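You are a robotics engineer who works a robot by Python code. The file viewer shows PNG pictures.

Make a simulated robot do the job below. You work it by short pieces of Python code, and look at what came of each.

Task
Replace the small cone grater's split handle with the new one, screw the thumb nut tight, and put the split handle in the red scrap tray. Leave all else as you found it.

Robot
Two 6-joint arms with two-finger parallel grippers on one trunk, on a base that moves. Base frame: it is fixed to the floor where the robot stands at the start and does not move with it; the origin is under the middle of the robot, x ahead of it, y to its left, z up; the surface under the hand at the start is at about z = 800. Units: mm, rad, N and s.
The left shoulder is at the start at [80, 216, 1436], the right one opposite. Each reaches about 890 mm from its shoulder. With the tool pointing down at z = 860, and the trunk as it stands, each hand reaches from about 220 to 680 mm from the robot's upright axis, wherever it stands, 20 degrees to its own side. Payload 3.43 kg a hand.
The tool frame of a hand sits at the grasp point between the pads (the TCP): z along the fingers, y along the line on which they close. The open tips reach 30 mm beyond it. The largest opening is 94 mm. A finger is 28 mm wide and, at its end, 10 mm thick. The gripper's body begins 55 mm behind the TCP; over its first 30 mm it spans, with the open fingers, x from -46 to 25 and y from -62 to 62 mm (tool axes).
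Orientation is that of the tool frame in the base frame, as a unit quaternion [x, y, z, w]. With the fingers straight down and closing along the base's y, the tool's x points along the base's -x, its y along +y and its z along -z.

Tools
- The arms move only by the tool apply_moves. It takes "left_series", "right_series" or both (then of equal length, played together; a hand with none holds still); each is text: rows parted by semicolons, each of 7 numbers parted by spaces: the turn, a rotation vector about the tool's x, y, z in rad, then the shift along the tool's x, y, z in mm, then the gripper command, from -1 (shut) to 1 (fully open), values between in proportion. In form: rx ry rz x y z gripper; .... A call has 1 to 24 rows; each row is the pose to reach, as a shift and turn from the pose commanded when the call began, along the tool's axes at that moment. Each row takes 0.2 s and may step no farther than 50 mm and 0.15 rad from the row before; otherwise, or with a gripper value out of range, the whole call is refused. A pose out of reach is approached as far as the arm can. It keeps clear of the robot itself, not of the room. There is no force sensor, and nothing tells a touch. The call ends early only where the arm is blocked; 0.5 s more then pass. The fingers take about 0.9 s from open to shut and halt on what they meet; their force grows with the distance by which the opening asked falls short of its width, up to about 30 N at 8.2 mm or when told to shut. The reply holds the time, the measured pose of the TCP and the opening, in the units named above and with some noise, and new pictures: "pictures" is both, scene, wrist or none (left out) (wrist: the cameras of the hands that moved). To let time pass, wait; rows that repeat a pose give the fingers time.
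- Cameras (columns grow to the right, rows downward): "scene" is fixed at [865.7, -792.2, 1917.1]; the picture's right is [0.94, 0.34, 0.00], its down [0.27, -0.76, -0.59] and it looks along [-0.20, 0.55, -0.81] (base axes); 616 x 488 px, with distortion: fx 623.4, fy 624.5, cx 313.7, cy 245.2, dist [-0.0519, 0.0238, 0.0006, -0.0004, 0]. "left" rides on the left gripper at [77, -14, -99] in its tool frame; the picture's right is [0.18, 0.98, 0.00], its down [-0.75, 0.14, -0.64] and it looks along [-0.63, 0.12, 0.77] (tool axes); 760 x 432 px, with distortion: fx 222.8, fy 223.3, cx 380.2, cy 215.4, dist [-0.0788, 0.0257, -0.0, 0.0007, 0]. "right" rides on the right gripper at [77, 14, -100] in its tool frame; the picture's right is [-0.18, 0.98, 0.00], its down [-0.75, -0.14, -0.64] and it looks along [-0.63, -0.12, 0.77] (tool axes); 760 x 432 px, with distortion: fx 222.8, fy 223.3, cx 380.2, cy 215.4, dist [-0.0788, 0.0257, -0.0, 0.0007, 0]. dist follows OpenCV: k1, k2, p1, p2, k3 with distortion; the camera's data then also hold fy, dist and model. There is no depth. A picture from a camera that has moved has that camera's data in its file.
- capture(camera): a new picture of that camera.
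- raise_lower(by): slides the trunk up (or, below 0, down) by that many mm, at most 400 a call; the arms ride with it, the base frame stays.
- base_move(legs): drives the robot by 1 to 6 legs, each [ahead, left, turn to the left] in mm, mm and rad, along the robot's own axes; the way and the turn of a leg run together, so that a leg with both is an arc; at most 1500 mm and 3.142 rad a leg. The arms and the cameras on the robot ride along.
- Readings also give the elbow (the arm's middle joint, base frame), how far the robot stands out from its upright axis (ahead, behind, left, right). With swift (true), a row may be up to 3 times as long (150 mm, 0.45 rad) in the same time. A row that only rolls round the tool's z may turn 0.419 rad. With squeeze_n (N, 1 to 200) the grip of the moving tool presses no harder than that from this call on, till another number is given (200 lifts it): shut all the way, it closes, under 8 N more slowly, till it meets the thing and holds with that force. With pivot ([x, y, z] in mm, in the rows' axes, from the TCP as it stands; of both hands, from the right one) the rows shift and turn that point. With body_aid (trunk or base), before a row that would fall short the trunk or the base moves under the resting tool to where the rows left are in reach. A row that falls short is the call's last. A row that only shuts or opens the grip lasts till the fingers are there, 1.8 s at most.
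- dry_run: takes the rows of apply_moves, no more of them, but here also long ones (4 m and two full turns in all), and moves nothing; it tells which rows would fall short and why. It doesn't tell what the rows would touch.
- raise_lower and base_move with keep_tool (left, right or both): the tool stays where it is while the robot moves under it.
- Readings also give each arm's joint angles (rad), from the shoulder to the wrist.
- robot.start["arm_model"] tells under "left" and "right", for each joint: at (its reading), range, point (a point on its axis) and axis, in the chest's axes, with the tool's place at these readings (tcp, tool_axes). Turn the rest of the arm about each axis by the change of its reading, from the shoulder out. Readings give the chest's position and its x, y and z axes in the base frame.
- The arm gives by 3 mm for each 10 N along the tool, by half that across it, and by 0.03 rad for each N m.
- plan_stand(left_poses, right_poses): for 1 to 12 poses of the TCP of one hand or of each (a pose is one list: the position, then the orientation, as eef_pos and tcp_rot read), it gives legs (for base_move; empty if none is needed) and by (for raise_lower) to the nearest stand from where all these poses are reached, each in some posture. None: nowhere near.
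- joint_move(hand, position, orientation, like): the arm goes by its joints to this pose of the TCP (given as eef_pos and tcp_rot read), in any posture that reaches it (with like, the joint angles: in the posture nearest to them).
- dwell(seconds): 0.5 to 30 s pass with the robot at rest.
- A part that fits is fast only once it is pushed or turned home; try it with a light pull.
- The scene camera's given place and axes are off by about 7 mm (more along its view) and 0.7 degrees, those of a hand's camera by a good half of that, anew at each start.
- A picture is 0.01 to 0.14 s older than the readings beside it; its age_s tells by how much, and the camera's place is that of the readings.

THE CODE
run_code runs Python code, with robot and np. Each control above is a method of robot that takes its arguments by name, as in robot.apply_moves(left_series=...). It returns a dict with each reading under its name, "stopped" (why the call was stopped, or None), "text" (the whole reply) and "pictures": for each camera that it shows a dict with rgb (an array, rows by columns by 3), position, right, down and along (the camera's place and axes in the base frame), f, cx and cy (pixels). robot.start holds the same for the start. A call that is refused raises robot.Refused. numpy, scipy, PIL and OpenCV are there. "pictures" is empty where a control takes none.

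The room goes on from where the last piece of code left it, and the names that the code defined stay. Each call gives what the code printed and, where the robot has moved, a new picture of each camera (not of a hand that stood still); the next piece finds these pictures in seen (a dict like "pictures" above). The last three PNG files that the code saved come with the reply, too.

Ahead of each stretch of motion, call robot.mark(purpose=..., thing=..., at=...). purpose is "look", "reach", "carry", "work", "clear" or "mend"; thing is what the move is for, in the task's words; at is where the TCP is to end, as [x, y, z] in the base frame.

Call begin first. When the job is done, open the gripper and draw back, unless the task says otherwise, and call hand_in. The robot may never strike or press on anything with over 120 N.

Request:
begin()

```text
The code runs in /workdir/runs/start0.
t: 0.0
left_eef_pos: [538.9, 119.7, 1000.3]
left_tcp_rot: [0.0, 1.0, 0.0, 0.0]
left_gripper_width: 94.2
left_joint angles: [-0.208, 0.365, 0.0, 1.623, 0.0, -1.988, 0.208]
left_elbow: [240.3, 181.4, 1110.6]
right_eef_pos: [522.9, -397.6, 1001.0]
right_tcp_rot: [0.0, 1.0, 0.0, 0.001]
right_gripper_width: 94.2
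right_joint angles: [0.391, 0.389, 0.0, 1.587, 0.0, -1.976, -0.391]
right_elbow: [240.8, -282.8, 1114.2]
trunk travel left (down, up): [-767.0, 73.0]
robot x, y, heading: [1.2, 3.1, 0.003]
stands out: [586.0, 332.0, 304.0, 460.0]
chest position: [1.2, -0.2, 1435.4]
chest axes: [[1.0, 0.0, -0.0003], [0.0, 1.0, 0.0001], [0.0003, -0.0001, 1.0]]
at 0 s; pictures: scene, right, left
```

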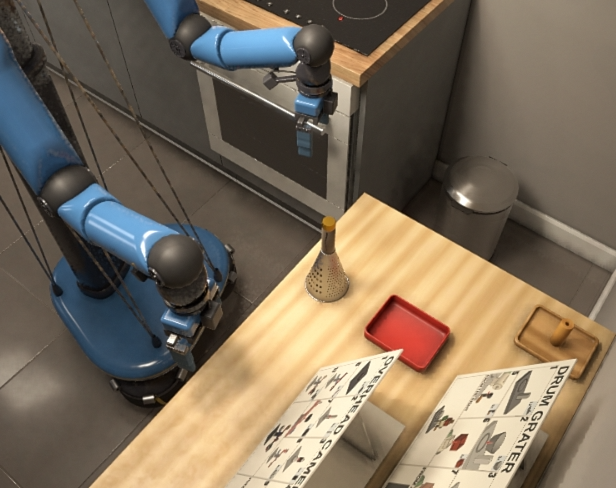

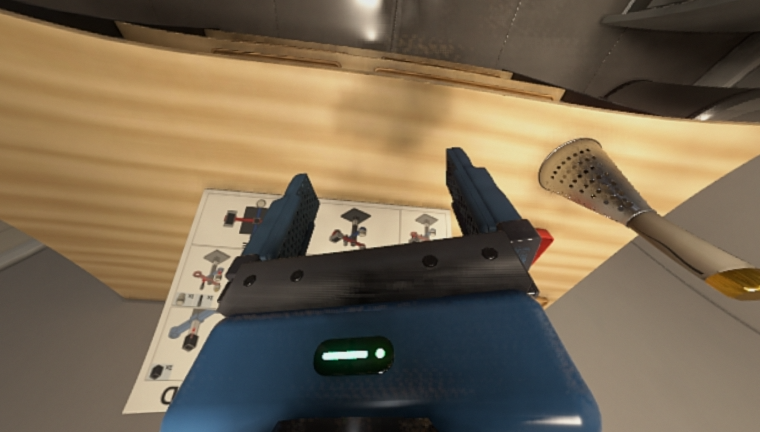

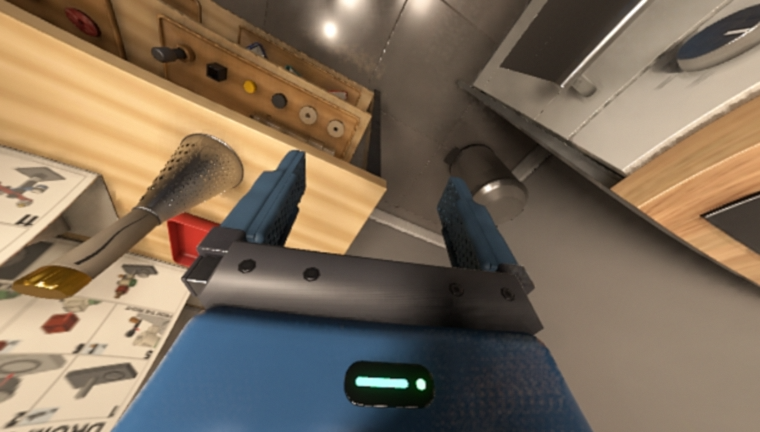

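```python
import numpy as np, cv2
from PIL import Image
print(robot.start.keys())
for k,v in robot.start.items():
    if k not in('pictures','text'): print(k,v)
P0=robot.start['pictures']
for k,v in P0.items():
    print(k,{a:b for a,b in v.items() if a!='rgb'})
def crop(p,x0,y0,x1,y1,s,name):
    im=Image.fromarray(np.asarray(p['rgb']).astype(np.uint8)).crop((x0,y0,x1,y1)).resize((int((x1-x0)*s),int((y1-y0)*s)),Image.BICUBIC); im.save(name)
crop(P0['scene'],280,190,616,420,4,'a.png')
crop(P0['right'],520,110,760,320,5,'b.png')
crop(P0['left'],0,110,260,320,5,'c.png')
```

```text
dict_keys(['stopped', 'text', 't', 'left_eef_pos', 'left_tcp_rot', 'left_gripper_width', 'left_joint angles', 'left_elbow', 'right_eef_pos', 'right_tcp_rot', 'right_gripper_width', 'right_joint angles', 'right_elbow', 'trunk travel left (down, up)', 'robot x, y, heading', 'stands out', 'chest position', 'chest axes', 'pictures', 'arm_model'])
stopped None
t 0.0
left_eef_pos [538.9, 119.7, 1000.3]
left_tcp_rot [0.0, 1.0, 0.0, 0.0]
left_gripper_width 94.2
left_joint angles [-0.208, 0.365, 0.0, 1.623, 0.0, -1.988, 0.208]
left_elbow [240.3, 181.4, 1110.6]
right_eef_pos [522.9, -397.6, 1001.0]
right_tcp_rot [0.0, 1.0, 0.0, 0.001]
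right_gripper_width 94.2
right_joint angles [0.391, 0.389, 0.0, 1.587, 0.0, -1.976, -0.391]
right_elbow [240.8, -282.8, 1114.2]
trunk travel left (down, up) [-767.0, 73.0]
robot x, y, heading [1.2, 3.1, 0.003]
stands out [586.0, 332.0, 304.0, 460.0]
chest position [1.2, -0.2, 1435.4]
chest axes [[1.0, 0.0, -0.0003], [0.0, 1.0, 0.0001], [0.0003, -0.0001, 1.0]]
arm_model {'left': {'at': [-0.20787, 0.36442, 0.0, 1.62368, 0.0, -1.9881, 0.20787], 'range': [[-1.8675, 1.8675], [-1.15192, 2.16421], [0.0, 0.0], [0.03491, 2.56563], [-2.86234, 2.86234], [-2.00713, 2.00713], [-3.00197, 3.00197]], 'point': [[79.6, 215.7, 102.1], [79.6, 215.7, 0.2], [117.6, 207.7, -101.4], [240.0, 181.9, -325.2], [345.6, 159.6, -317.8], [538.7, 118.9, -230.2], [538.7, 118.9, -300.2]], 'axis': [[-0.0003, 0.0001, 1.0], [-0.2063, -0.9785, 0.0], [0.0, 0.0, 0.0], [-0.2063, -0.9785, 0.0], [-0.8944, 0.1886, -0.4056], [-0.2063, -0.9785, 0.0], [-0.0003, 0.0, 1.0]], 'slides': [False, False, False, False, False, False, False], 'tcp': [538.8, 118.9, -435.2], 'tool_axes': [[-1.0, 0.0, -0.0003], [0.0, 1.0, 0.0], [0.0003, 0.0, -1.0]]}, 'right': {'at': [0.39043, 0.38851, 0.0, 1.58633, 0.0, -1.97484, -0.3906], 'range': [[-1.8675, 1.8675], [-1.15192, 2.16421], [0.0, 0.0], [0.03491, 2.56563], [-2.86234, 2.86234], [-2.00713, 2.00713], [-3.00197, 3.00197]], 'point': [[79.6, -215.5, 102.1], [79.6, -215.5, 0.2], [117.8, -231.2, -100.4], [238.4, -280.9, -321.1], [338.2, -322.0, -315.2], [521.8, -397.5, -230.2], [521.8, -397.5, -300.2]], 'axis': [[0.0003, -0.0001, -1.0], [-0.3807, -0.9247, 0.0], [0.0, 0.0, 0.0], [-0.3807, -0.9247, 0.0], [0.8501, -0.35, 0.3935], [-0.3807, -0.9247, 0.0], [0.0003, -0.0001, -1.0]], 'slides': [False, False, False, False, False, False, False], 'tcp': [521.8, -397.6, -435.2], 'tool_axes': [[-1.0, 0.0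, -0.0003], [0.0, 1.0, -0.0001], [0.0003, -0.0001, -1.0]]}}
scene {'position': array([ 865.7, -792.2, 1917.1]), 'right': array([0.9417, 0.3364, 0.    ]), 'down': array([ 0.272 , -0.7613, -0.5886]), 'along': array([-0.198 ,  0.5543, -0.8084]), 'f': 623.4, 'cx': 313.7, 'cy': 245.2, 'fy': 624.5, 'dist': array([-0.0519,  0.0238,  0.0006, -0.0004,  0.    ]), 'model': 'radial', 'age_s': 0.085}
right {'position': array([ 444.9, -382.4, 1100.1]), 'right': array([0.1846, 0.9828, 0.0011]), 'down': array([ 0.7538, -0.1422,  0.6416]), 'along': array([ 0.6308, -0.1176, -0.7671]), 'f': 222.8, 'cx': 380.2, 'cy': 215.4, 'fy': 223.3, 'dist': array([-0.0788,  0.0257, -0.    ,  0.0007,  0.    ]), 'model': 'radial', 'age_s': 0.045}
left {'position': array([ 460.9,  105.2, 1100.1]), 'right': array([-1.846e-01,  9.828e-01, -5.000e-04]), 'down': array([0.7534, 0.1418, 0.6421]), 'along': array([ 0.6311,  0.1182, -0.7666]), 'f': 222.8, 'cx': 380.2, 'cy': 215.4, 'fy': 223.3, 'dist': array([-0.0788,  0.0257, -0.    ,  0.0007,  0.    ]), 'model': 'radial', 'age_s': 0.053}
at 0 s; pictures: a.png, b.png, c.png
```

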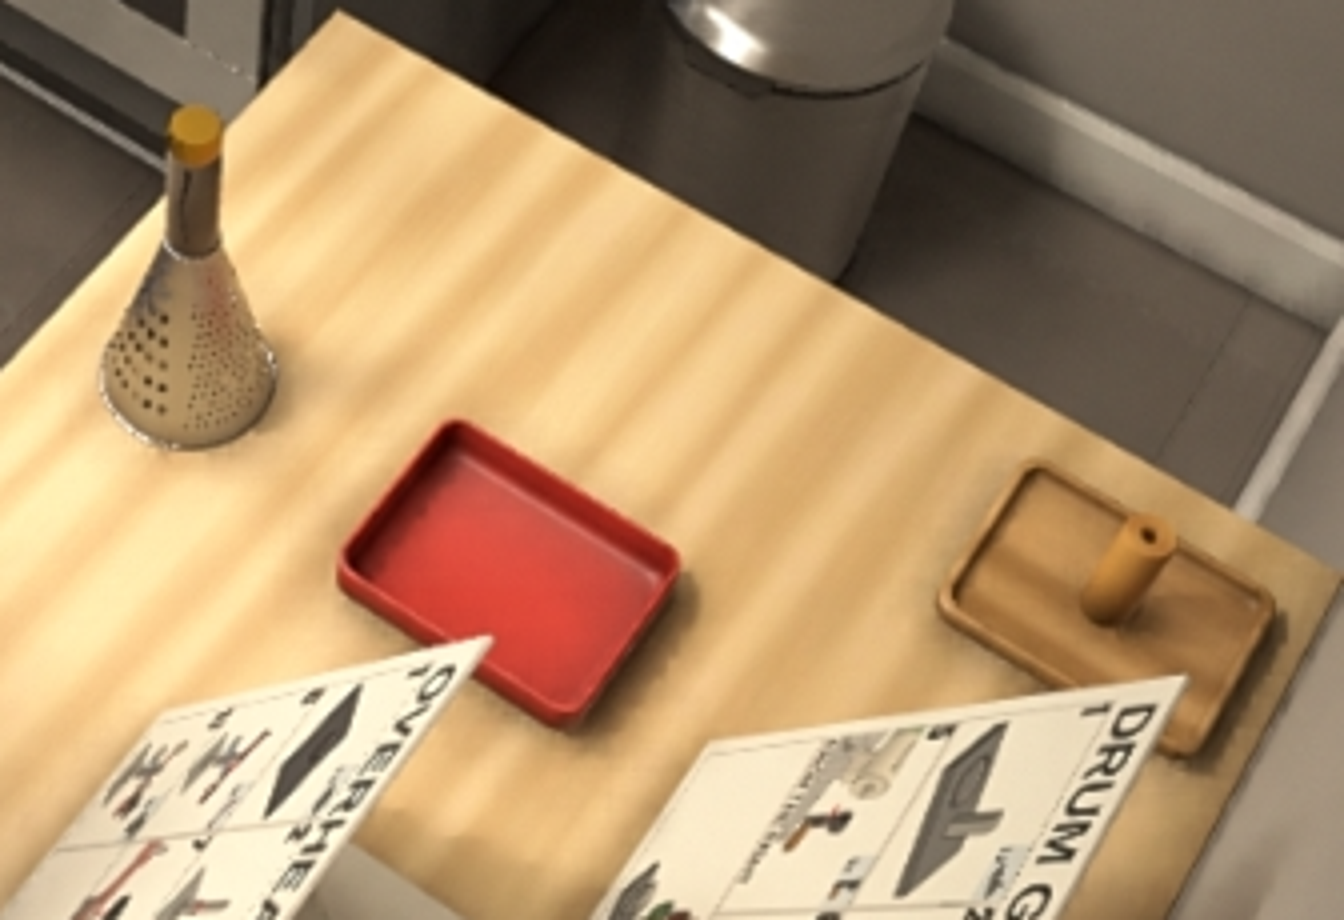

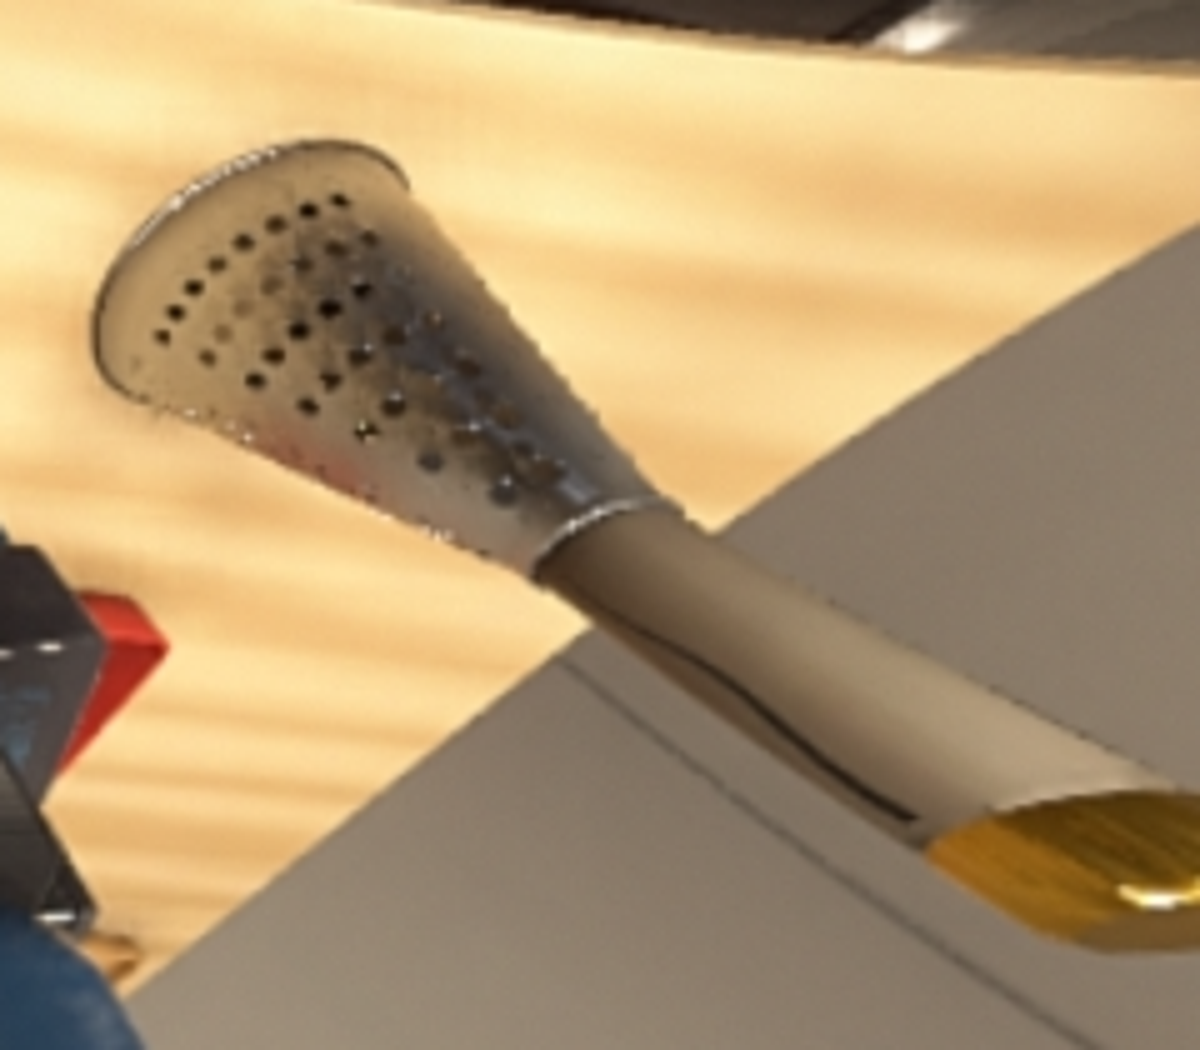

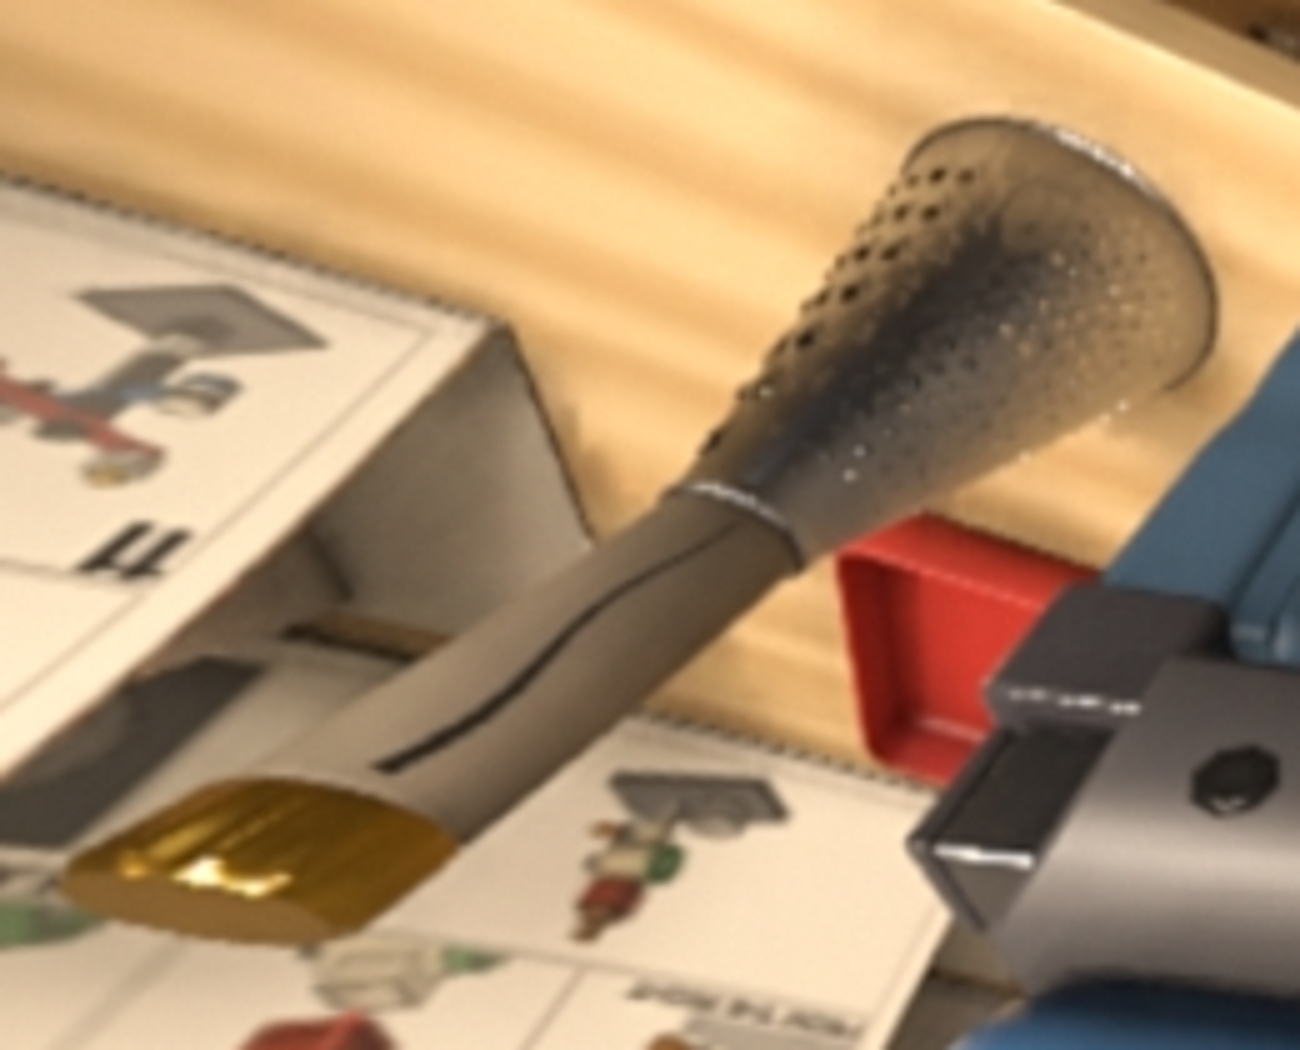

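```python
from scipy.spatial.transform import Rotation as Rot
from scipy.optimize import least_squares
def KD(p):
    return np.array([[p['f'],0,p['cx']],[0,p['fy'],p['cy']],[0,0,1.]]),np.array(p['dist'],float)
def CR(p):
    M=np.array([p['right'],p['down'],p['along']],float).T
    u,s,vt=np.linalg.svd(M); return u@vt
def ray(p,u,v):
    K,D=KD(p)
    x=cv2.undistortPointsIter(np.array([[[u,v]]],float),K,D,None,None,(3,100,1e-9))[0,0]
    d=CR(p)@np.array([x[0],x[1],1.]); return np.array(p['position'],float),d/np.linalg.norm(d)
def proj(p,X):
    X=np.atleast_2d(np.array(X,float)); K,D=KD(p)
    c=(X-p['position'])@CR(p)
    uv,_=cv2.projectPoints(c,np.zeros(3),np.zeros(3),K,D); return uv[:,0,:]
def onz(p,u,v,z):
    o,d=ray(p,u,v); return o+d*(z-o[2])/d[2]
def tri(obs):
    A=np.zeros((3,3));b=np.zeros(3);R=[]
    for p,u,v in obs:
        o,d=ray(p,u,v);M=np.eye(3)-np.outer(d,d);A+=M;b+=M@o;R.append((o,M))
    X=np.linalg.solve(A,b); return X,[round(float(np.linalg.norm(M@(X-o))),1) for o,M in R]
np.set_printoptions(precision=1,suppress=True)
S,Rr,L=P0['scene'],P0['right'],P0['left']
s=lambda x,y:(280+x/4-.5,190+y/4-.5)
r=lambda x,y:(520+x/5-.5,110+y/5-.5)
l=lambda x,y:(0+x/5-.5,110+y/5-.5)
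print('nut top',tri([(S,*s(196,124)),(L,*l(195,912))]))
print('collar',tri([(S,*s(193,243)),(L,*l(733,535)),(Rr,*r(605,545))]))
print('base',tri([(S,*s(188,375)),(L,*l(1060,260)),(Rr,*r(250,275))]))
for z in (800,):
  for n,q in dict(bl=(98,375),br=(278,372),bb=(185,450),table1=(338,10),table2=(1340,570),table3=(0,372),newbase=(1108,603),card1=(707,742),card2=(160,717)).items(): print(n,onz(S,*s(*q),z))
for n,q in dict(r1=(455,415),r2=(685,560),r3=(570,718),r4=(335,565)).items(): print(n,onz(S,*s(*q),828))
for n,q in dict(w1=(1035,460),w2=(1280,600),w3=(1190,755),w4=(935,600)).items(): print(n,onz(S,*s(*q),812))
for z in (860,880,890,900): print(onz(S,*s(1150,535),z))
crop(P0['scene'],200,330,616,488,3,'a.png')
crop(P0['scene'],510,290,610,390,10,'b.png')
crop(P0['scene'],290,205,370,310,10,'c.png')
```

```text
nut top (array([ 650.3, -113.2, 1015.4]), [1.8, 1.8])
collar (array([ 652.9, -118.2,  923.9]), [3.9, 2.1, 4.6])
base (array([ 650. , -117.3,  799.9]), [5.7, 2.1, 5.3])
bl [ 606.3 -127.1  800. ]
br [695.7 -93.2 800. ]
bb [ 664.8 -155.2  800. ]
table1 [651.9 160.1 800. ]
table2 [1242.1  -25.4  800. ]
table3 [ 556.6 -142.8  800. ]
newbase [1131.4  -84.1  800. ]
card1 [ 955.9 -225.2  800. ]
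card2 [ 702.3 -301.2  800. ]
r1 [ 793.3 -105.1  828. ]
r2 [ 922.8 -147.9  828. ]
r3 [ 889.6 -249.   828. ]
r4 [ 760.7 -208.3  828. ]
w1 [1082.5  -20.7  812. ]
w2 [1210.4  -61.2  812. ]
w3 [1176.1 -161.   812. ]
w4 [1046.3 -118.8  812. ]
[1132.1  -77.9  860. ]
[1127.1  -91.5  880. ]
[1124.5  -98.2  890. ]
[1122. -105.  900.]
at 0 s; pictures: a.png, b.png, c.png
```

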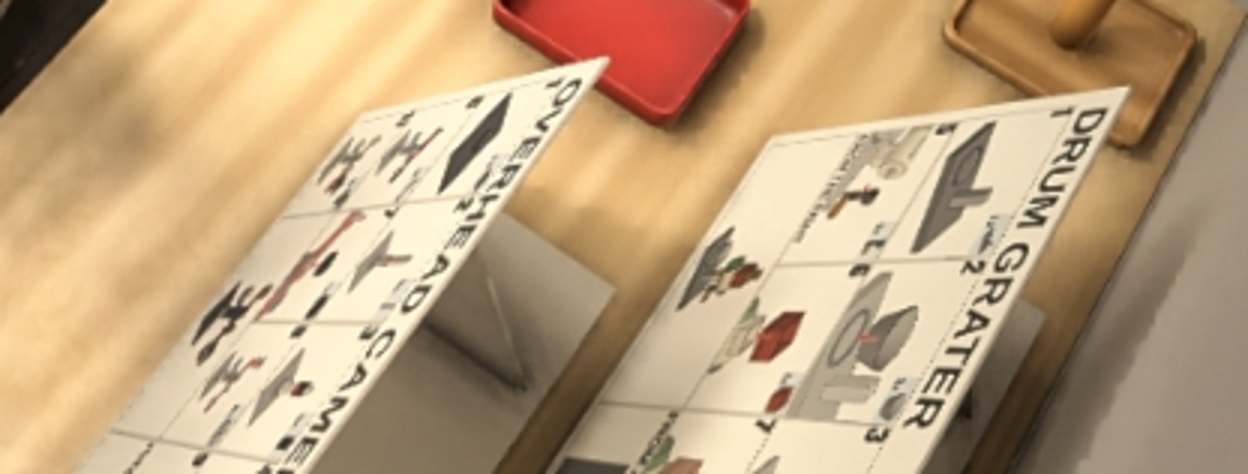

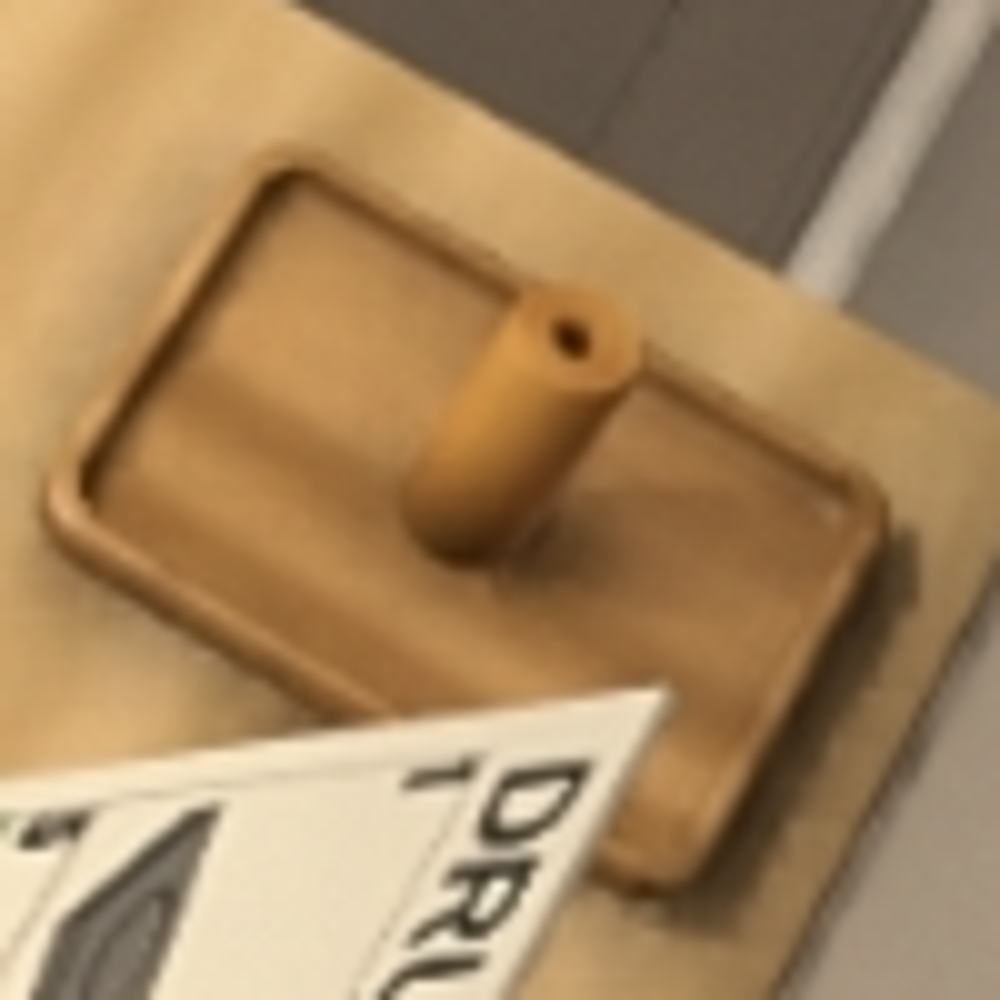

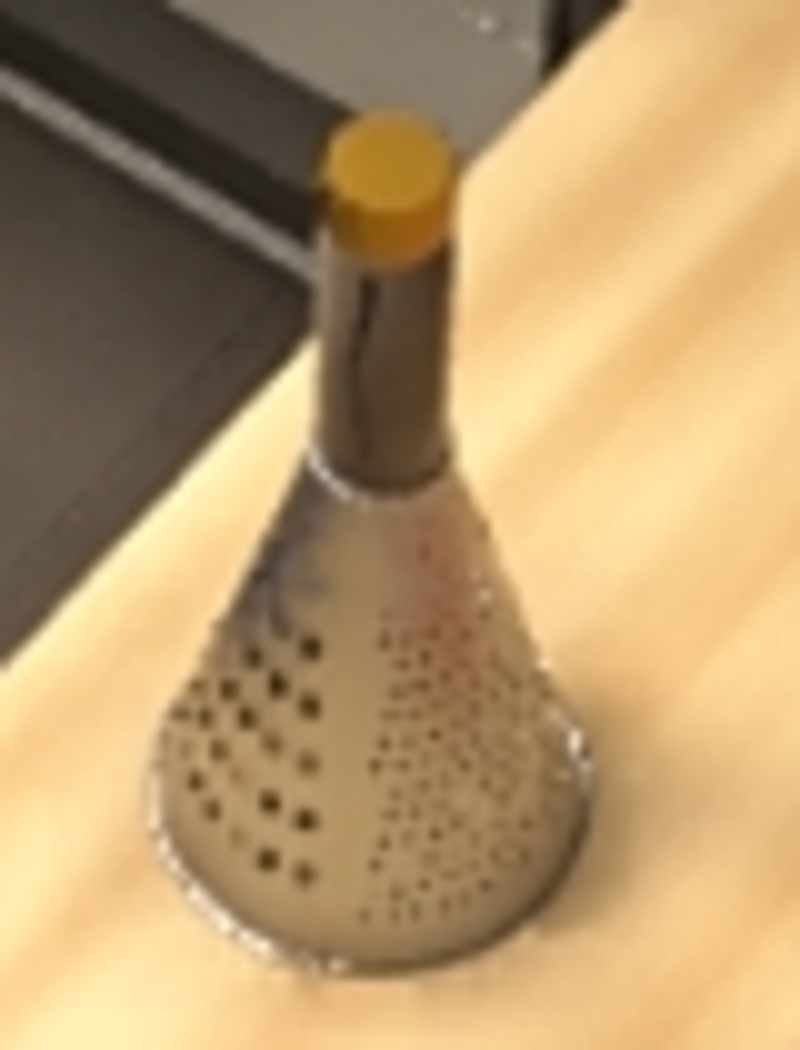

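```python
from PIL import ImageDraw
def overlay(p,curves,box,sc,name,pts=()):
    x0,y0,x1,y1=box
    im=Image.fromarray(np.asarray(p['rgb']).astype(np.uint8)).crop(box).resize((int((x1-x0)*sc),int((y1-y0)*sc)),Image.BICUBIC)
    d=ImageDraw.Draw(im)
    for c in curves:
        uv=(proj(p,c)+.5-[x0,y0])*sc
        d.line([tuple(q) for q in uv],fill=(0,255,0),width=1)
    for X in pts:
        q=(proj(p,X)[0]+.5-[x0,y0])*sc
        d.ellipse([q[0]-3,q[1]-3,q[0]+3,q[1]+3],outline=(255,0,255))
    im.save(name); return im
def circ(x,y,z,r,n=60):
    a=np.linspace(0,2*np.pi,n); return np.c_[x+r*np.cos(a),y+r*np.sin(a),np.full(n,z)]
G=[circ(651,-116,z,r_) for z,r_ in((801,47),(924,15),(1000,13),(1015,13))]
i1=overlay(Rr,G,(520,110,760,320),4,'t.png');i2=overlay(L,G,(0,110,260,320),4,'t.png')
im=Image.new('RGB',(i1.width+i2.width,i1.height));im.paste(i1,(0,0));im.paste(i2,(i1.width,0));im.save('a.png')
overlay(S,[circ(0,0,z,300) for z in(0,250)],(0,0,380,440),3,'b.png',pts=[(0,0,0),(0,0,250),(538.9,119.7,1000.3),(522.9,-397.6,1001),(538.9,119.7,1205.3),(522.9,-397.6,1206)])
crop(L,0,0,420,200,3,'c.png')
print('card1 top',onz(S,*s(493,636),1000),onz(S,*s(493,636),1050))
print('card2 top',onz(S,*s(1188,677),1000),onz(S,*s(1188,677),1050))
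print('bin',onz(S,480,185,350))
```

```text
card1 top [ 847.4 -310.1 1000. ] [ 848.4 -336.4 1050. ]
card2 top [1119.  -233.9 1000. ] [1105.1 -264.4 1050. ]
bin [924.1 705.7 350. ]
at 0 s; pictures: a.png, b.png, c.png
```

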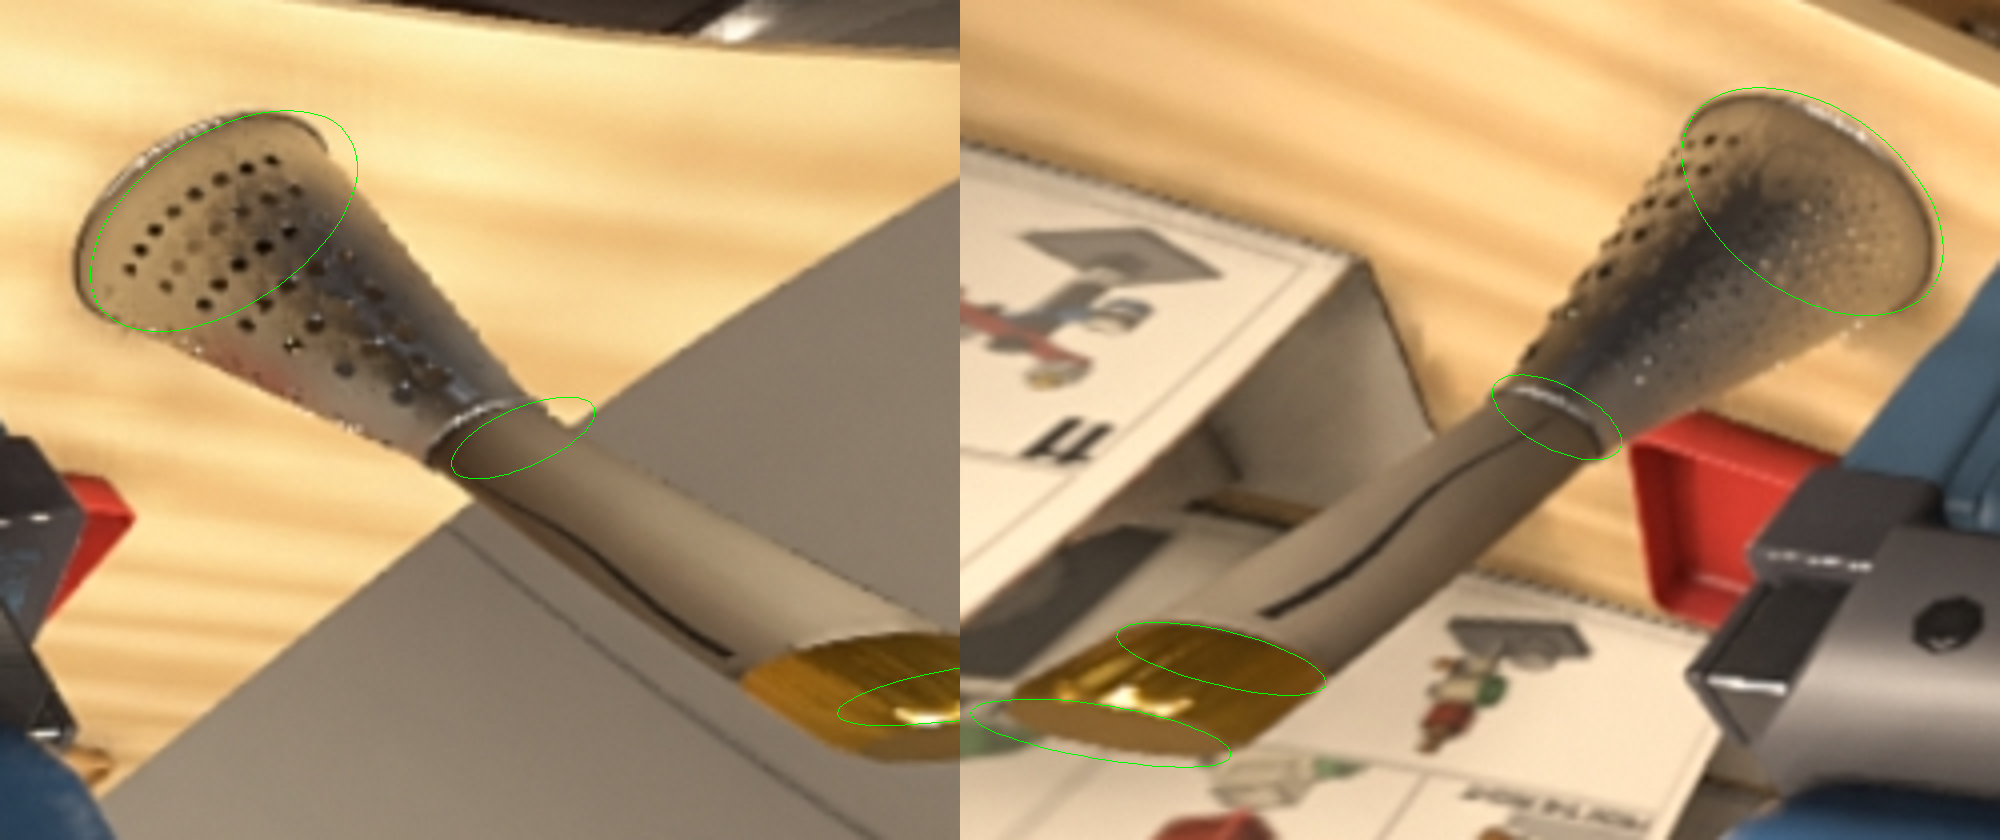

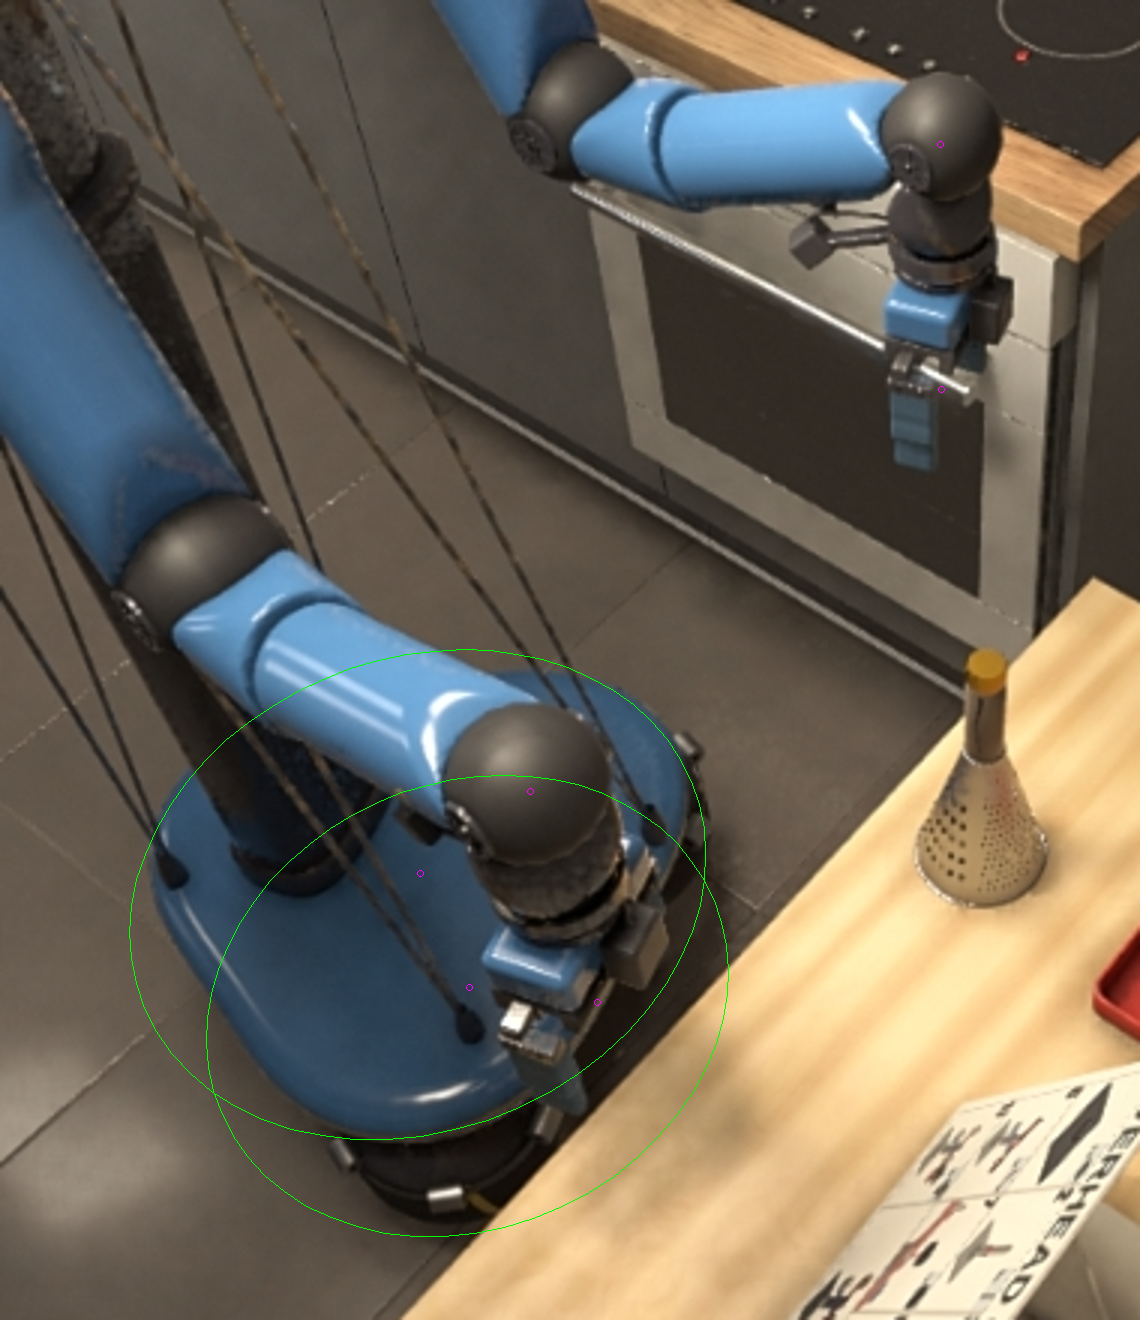

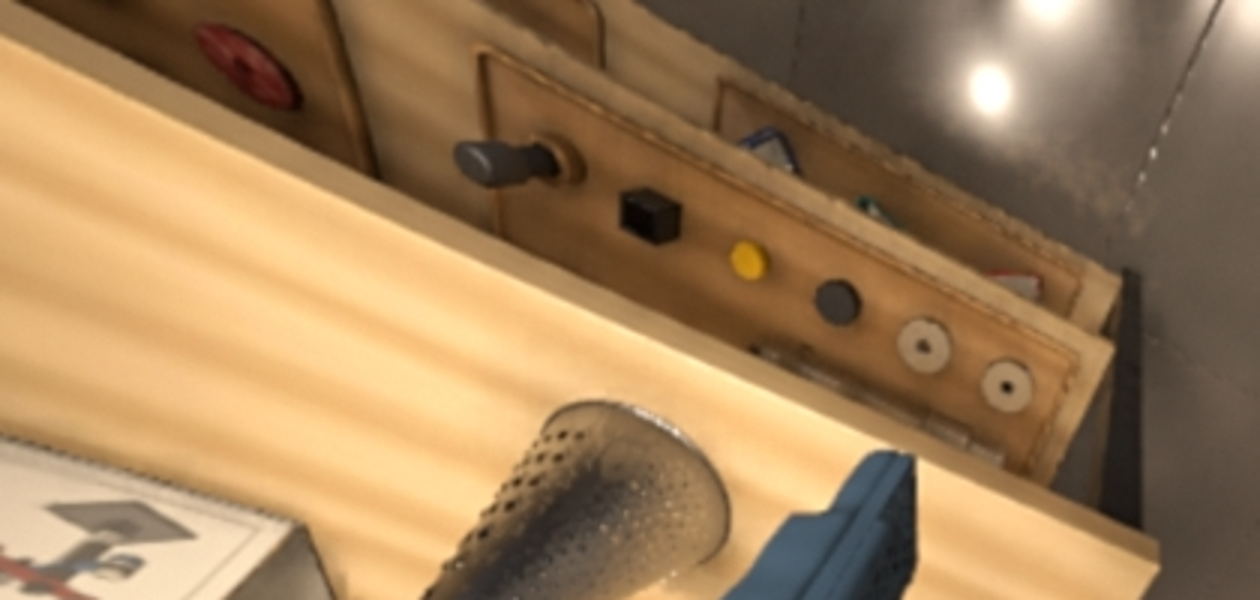

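```python
c3=lambda x,y:(x/3-.5,y/3-.5)
for q in[(705,800),(688,745),(545,1125),(445,1198),(343,1155)]: print('roller',onz(S,*c3(*q),60),onz(S,*c3(*q),120))
print('table corner L',onz(L,*c3(1158,545),800), 'edge',onz(L,*c3(0,35),800))
print('leg foot',onz(L,*c3(1132,270),0))
for z in(600,500,400,300,200): print(z,onz(L,*c3(1113,345),z),onz(L,*c3(1120,280),z))
print('edge R',onz(Rr,380,78,800),onz(Rr,700,120,800),onz(Rr,100,40,800))
print('card1 top',tri([(S,*s(493,636)),(Rr,122,413)]))
print('card1 low R',onz(Rr,203,189,800), 'L',onz(L,*l(508,322),800))
print('counter corner',onz(S,363,80,900),onz(S,355,240,0))
AM=robot.start['arm_model']
def fk(h,q,full=False):
    m=AM[h];R=np.eye(3);t=np.zeros(3);pts=[]
    for i in range(7):
        p=np.array(m['point'][i]);a=np.array(m['axis'][i],float)
        pts.append(R@p+t)
        if np.linalg.norm(a)<.1: continue
        Ri=Rot.from_rotvec(a/np.linalg.norm(a)*(q[i]-m['at'][i])).as_matrix()
        t=t+R@(p-Ri@p);R=R@Ri
    T=np.array(m['tool_axes']).T
    u,_,vt=np.linalg.svd(T);T=u@vt
    out=(R@np.array(m['tcp'])+t,R@T)
    return out+(np.array(pts),) if full else out
def ik(h,pos,R,stand,q0=None):
    # stand = x,y,heading,chest z
    Rb=Rot.from_euler('z',stand[2]).as_matrix();o=np.array([stand[0],stand[1],stand[3]])
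    pl=Rb.T@(np.array(pos)-o);Rl=Rb.T@R
    idx=[0,1,3,4,5,6];rg=np.array(AM[h]['range'])[idx]
    q0=np.array(AM[h]['at'] if q0 is None else q0,float)
    def f(x):
        q=np.zeros(7);q[idx]=x;p,Rr_=fk(h,q)
        return np.r_[p-pl,200*Rot.from_matrix(Rr_@Rl.T).as_rotvec()]
    x0=np.clip(q0[idx],rg[:,0]+1e-3,rg[:,1]-1e-3)
    s_=least_squares(f,x0,bounds=(rg[:,0],rg[:,1]),max_nfev=80)
    q=np.zeros(7);q[idx]=s_.x
    pts=fk(h,q,True)[2]@Rb.T+o
    return q,float(np.linalg.norm(s_.fun)),pts
def side(yaw,pitch):
    # fingers point along yaw, pitched down; camera (tool x) on top
    y,p=np.radians(yaw),np.radians(pitch)
    z=np.array([np.cos(y)*np.cos(p),np.sin(y)*np.cos(p),-np.sin(p)])
    x=np.array([np.cos(y)*np.sin(p),np.sin(y)*np.sin(p),np.cos(p)])
    return np.c_[x,np.cross(z,x),z]
def down(a):
    # a = direction (deg) in which tool x (camera) points
    a=np.radians(a);x=np.array([np.cos(a),np.sin(a),0]);z=np.array([0,0,-1.])
    return np.c_[x,np.cross(z,x),z]
np.set_printoptions(precision=2,suppress=True,linewidth=160)
print(ik('left',[538.9,119.7,1000.3],down(180),(1.2,0,0,1435.4))[:2])
print(ik('right',[651,-116,1025],down(180),(1.2,0,0,1460))[:2])
```

```text
roller [173.7 297.5  60. ] [196.1 262.3 120. ]
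roller [121.  364.9  60. ] [145.1 327.6 120. ]
roller [ 182.4 -145.2   60. ] [ 204.5 -166.1  120. ]
roller [ 120.7 -255.1   60. ] [ 144.8 -272.5  120. ]
roller [  -4.8 -249.7   60. ] [  23.3 -267.2  120. ]
table corner L [638.1 146.8 800. ] edge [ 522.  -261.7  800. ]
leg foot [653.4 125.4   0. ]
600 [599.2 109.7 600. ] [556.  107.5 600. ]
500 [626.8 110.5 500. ] [575.1 107.9 500. ]
400 [654.5 111.4 400. ] [594.1 108.4 400. ]
300 [682.1 112.3 300. ] [613.1 108.8 300. ]
200 [709.8 113.2 200. ] [632.1 109.3 200. ]
edge R [ 484.2 -389.8  800. ] [608.   20.6 800. ] [ 391.5 -682.2  800. ]
card1 top (array([ 723.9, -489.7, 1121.8]), [163.0, 163.0])
card1 low R [ 580.9 -707.6  800. ] L [ 705.7 -305.2  800. ]
counter corner [560.8 429.7 900. ] [536.8 598.6   0. ]
(array([-0.21,  0.36,  0.  ,  1.63,  0.  , -1.99,  0.21]), 3.0439147624375035e-12)
(array([-0.17,  0.69,  0.  ,  1.07,  0.  , -1.76,  0.17]), 2.0926793924406687e-13)
at 0 s; pictures: none, as the robot has not moved
```

```python
hd=np.radians(-16.8);N=np.array([np.cos(hd),np.sin(hd)]);T_=np.array([-np.sin(hd),np.cos(hd)])
def best(h,pos,R,st):
    res=[]
    for q0 in([0,.6,0,1.2,0,-1.5,0],[0,.6,0,1.2,1.5,-1,-1.5],[0,.6,0,1.2,-1.5,-1,1.5],[0,.6,0,1.2,0,-.5,2.9],[0,.6,0,1.2,0,-.5,-2.9],[0,.6,0,1.2,1.5,1,1.5],[0,.6,0,1.2,-1.5,1,-1.5],[0,.6,0,1.2,1.5,-1,1.5],[0,.6,0,1.2,-1.5,-1,-1.5]):
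        q,e,pts=ik(h,pos,R,st,q0)
        if e<1 and not any(np.abs(q-a).max()<.02 for a,_ in res): res.append((q,pts[3]))
    return res
for n0,t0 in((290,30),(250,30),(290,80)):
    xy=N*n0+T_*t0
    print('== stand',xy)
    for cz in (1435,1500):
        st=(xy[0],xy[1],hd,cz)
        for z in(1030,1080):
            q,e,_=ik('right',[651,-116,z],down(180),st);print(cz,'nut',z,q,round(e,1))
        for yaw in(-60,-80,-100):
            print(cz,'cone',yaw,[(q) for q,e in best('left',[651,-116,890],side(yaw,5),st)])
    for cz in (1300,1200,1100):
        st=(xy[0],xy[1],hd,cz)
        for pt in(25,40):
            print(cz,'new',pt,[(q,e) for q,e in best('left',[1130,-85,860],side(-17,pt),st)])
```

```text
== stand [286.29 -55.1 ]
1435 nut 1030 [-0.74  0.12  0.    2.01  0.   -2.01  0.45] 30.0
1435 nut 1080 [-0.74  0.11  0.    2.14  0.   -2.01  0.45] 57.1
1435 cone -60 [array([-0.21, -0.44,  0.  ,  1.51,  2.13, -0.66,  0.84]), array([-0.21, -0.44,  0.  ,  1.51, -1.01,  0.66, -2.3 ])]
1435 cone -80 [array([ 0.07, -0.31,  0.  ,  1.43,  1.67, -1.18,  1.12]), array([ 0.07, -0.31,  0.  ,  1.43, -1.48,  1.18, -2.02])]
1435 cone -100 [array([ 0.13, -0.13,  0.  ,  1.28,  1.49, -1.55,  1.15]), array([ 0.13, -0.13,  0.  ,  1.28, -1.66,  1.55, -1.99])]
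1500 nut 1030 [-0.74  0.13  0.    1.84  0.   -1.97  0.45] 0.0
1500 nut 1080 [-0.74  0.12  0.    1.98  0.   -2.01  0.45] 21.7
1500 cone -60 [array([-0.21, -0.31,  0.  ,  1.17,  2.33, -0.8 ,  0.59]), array([-0.21, -0.31,  0.  ,  1.17, -0.82,  0.8 , -2.56])]
1500 cone -80 [array([ 0.07, -0.18,  0.  ,  1.07,  1.76, -1.21,  0.87]), array([ 0.07, -0.18,  0.  ,  1.07, -1.38,  1.21, -2.27])]
1500 cone -100 [array([ 0.13,  0.02,  0.  ,  0.86,  1.5 , -1.52,  0.88]), array([ 0.13,  0.02,  0.  ,  0.86, -1.65,  1.52, -2.26])]
1300 new 25 []
1300 new 40 []
1200 new 25 []
1200 new 40 []
1100 new 25 []
1100 new 40 []
== stand [248.   -43.54]
1435 nut 1030 [-0.68  0.21  0.    1.9   0.   -2.01  0.38] 25.4
1435 nut 1080 [-0.68  0.2   0.    2.02  0.   -2.01  0.38] 52.8
1435 cone -60 [array([-0.16, -0.35,  0.  ,  1.46,  2.05, -0.68,  0.93]), array([-0.16, -0.35,  0.  ,  1.46, -1.1 ,  0.68, -2.21])]
1435 cone -80 [array([ 0.06, -0.21,  0.  ,  1.35,  1.66, -1.16,  1.14]), array([ 0.06, -0.21,  0.  ,  1.35, -1.48,  1.16, -2.  ])]
1435 cone -100 [array([ 0.11, -0.02,  0.  ,  1.17,  1.49, -1.53,  1.15]), array([ 0.11, -0.02,  0.  ,  1.17, -1.65,  1.53, -1.99])]
1500 nut 1030 [-0.68  0.21  0.    1.74  0.   -1.95  0.38] 0.0
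1500 nut 1080 [-0.68  0.21  0.    1.86  0.   -2.01  0.38] 17.0
1500 cone -60 [array([-0.16, -0.22,  0.  ,  1.1 ,  2.26, -0.8 ,  0.64]), array([-0.16, -0.22,  0.  ,  1.1 , -0.88,  0.81, -2.5 ])]
1500 cone -80 [array([ 0.06, -0.07,  0.  ,  0.96,  1.77, -1.2 ,  0.87]), array([ 0.06, -0.07,  0.  ,  0.96, -1.38,  1.2 , -2.27])]
1500 cone -100 [array([ 0.11,  0.16,  0.  ,  0.68,  1.51, -1.51,  0.84]), array([ 0.11,  0.16,  0.  ,  0.68, -1.63,  1.51, -2.3 ])]
1300 new 25 []
1300 new 40 []
1200 new 25 []
1200 new 40 []
1100 new 25 []
1100 new 40 []
== stand [300.75  -7.23]
1435 nut 1030 [-0.64  0.02  0.    2.12  0.   -2.01  0.34] 33.0
1435 nut 1080 [-0.64  0.01  0.    2.25  0.   -2.01  0.34] 59.9
1435 cone -60 [array([-0.52, -0.4 ,  0.  ,  1.49,  2.58, -0.45,  0.5 ]), array([-0.52, -0.4 ,  0.  ,  1.49, -0.56,  0.45, -2.64])]
1435 cone -80 [array([-0.18, -0.3 ,  0.  ,  1.43,  1.8 , -0.95,  1.08]), array([-0.18, -0.3 ,  0.  ,  1.43, -1.35,  0.95, -2.06])]
1435 cone -100 [array([-0.06, -0.13,  0.  ,  1.29,  1.56, -1.37,  1.16]), array([-0.06, -0.13,  0.  ,  1.29, -1.58,  1.37, -1.98])]
1500 nut 1030 [-0.64  0.04  0.    1.95  0.   -1.99  0.34] 0.0
1500 nut 1080 [-0.64  0.03  0.    2.08  0.   -2.01  0.34] 24.8
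1500 cone -60 [array([-0.52, -0.27,  0.  ,  1.14,  2.75, -0.65,  0.3 ]), array([-0.52, -0.27,  0.  ,  1.14, -0.4 ,  0.65, -2.84])]
1500 cone -80 [array([-0.18, -0.17,  0.  ,  1.06,  1.95, -1.02,  0.81]), array([-0.18, -0.17,  0.  ,  1.06, -1.19,  1.02, -2.33])]
1500 cone -100 [array([-0.06,  0.01,  0.  ,  0.87,  1.62, -1.38,  0.89]), array([-0.06,  0.01,  0.  ,  0.87, -1.53,  1.38, -2.26])]
1300 new 25 [(array([-0.09,  0.63,  0.  ,  0.79, -0.27, -0.3 , -2.85]), array([ 666.14,   84.77, 1030.15])), (array([-0.09,  0.63,  0.  ,  0.79,  2.86,  0.3 ,  0.3 ]), array([ 666.15,   84.54, 1030.24]))]
1300 new 40 [(array([-0.09,  0.73,  0.  ,  0.77, -0.11, -0.62, -3.  ]), array([ 688.46,   77.01, 1053.58]))]
1200 new 25 [(array([-0.09,  0.6 ,  0.  ,  1.17, -0.13, -0.64, -3.  ]), array([656.79,  88.54, 921.36]))]
1200 new 40 []
1100 new 25 []
1100 new 40 []
at 0 s; pictures: none, as the robot has not moved
```

```python
def pose(rd,h): return np.array(rd[h+'_eef_pos'],float),Rot.from_quat(rd[h+'_tcp_rot']).as_matrix()
NOM={}
for h in('left','right'):
    p,R=pose(robot.start,h);c=P0[h]
    NOM[h]=(R.T@(c['position']-p),R.T@CR(c));print(h,NOM[h])
def toolcam(h,rgb,M=None):
    t,R=(M or NOM)[h];c=dict(P0[h]);c.update(position=t,right=R[:,0],down=R[:,1],along=R[:,2],rgb=rgb);return c
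def fing(w):
    C=[]
    for sg in(-1,1):
        y=sg*w/2
        C.append(np.array([[14,y,-30],[14,y,30],[-14,y,30],[-14,y,-30]]))
        C.append(np.array([[14,y,30],[14,y+sg*10,30],[14,y+sg*10,10]]))
    return C
def hcat(ims,name):
    im=Image.new('RGB',(sum(i.width for i in ims),max(i.height for i in ims)));x=0
    for i in ims: im.paste(i,(x,0));x+=i.width
    im.save(name)
def avg(cam,n=6):
    cs=[robot.capture(camera=cam) for _ in range(n)]
    c=dict(cs[-1]['pictures'][cam]);c['rgb']=np.mean([q['pictures'][cam]['rgb'] for q in cs],0).round().astype(np.uint8)
    return c,cs
cl,cs=avg('left');cr,cs2=avg('right')
print(cs[0].keys());print(cs[0]['text'])
for q in cs: print(q['pictures']['left']['position'])
for h,c,nm in(('left',cl,'a.png'),('right',cr,'b.png')):
    g=(255*(c['rgb']/255.)**.6).astype(np.uint8)
    overlay(toolcam(h,g),fing(94.2),(200,130,560,300),5,nm)
```

```text
left (array([ 78. , -14.5, -99.8]), array([[ 0.18, -0.75, -0.63],
       [ 0.98,  0.14,  0.12],
       [ 0.  , -0.64,  0.77]]))
right (array([ 77.8 ,  15.2 , -99.26]), array([[-0.18, -0.76, -0.63],
       [ 0.98, -0.14, -0.12],
       [-0.  , -0.64,  0.77]]))
dict_keys(['stopped', 'text', 'taken', 'pictures'])
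taken
[ 460.9  105.2 1100.1]
[ 460.9  105.2 1100.1]
[ 460.9  105.2 1100.1]
[ 460.9  105.2 1100.1]
[ 460.9  105.2 1100.1]
[ 460.9  105.2 1100.1]
at 0 s; pictures: a.png, b.png
```

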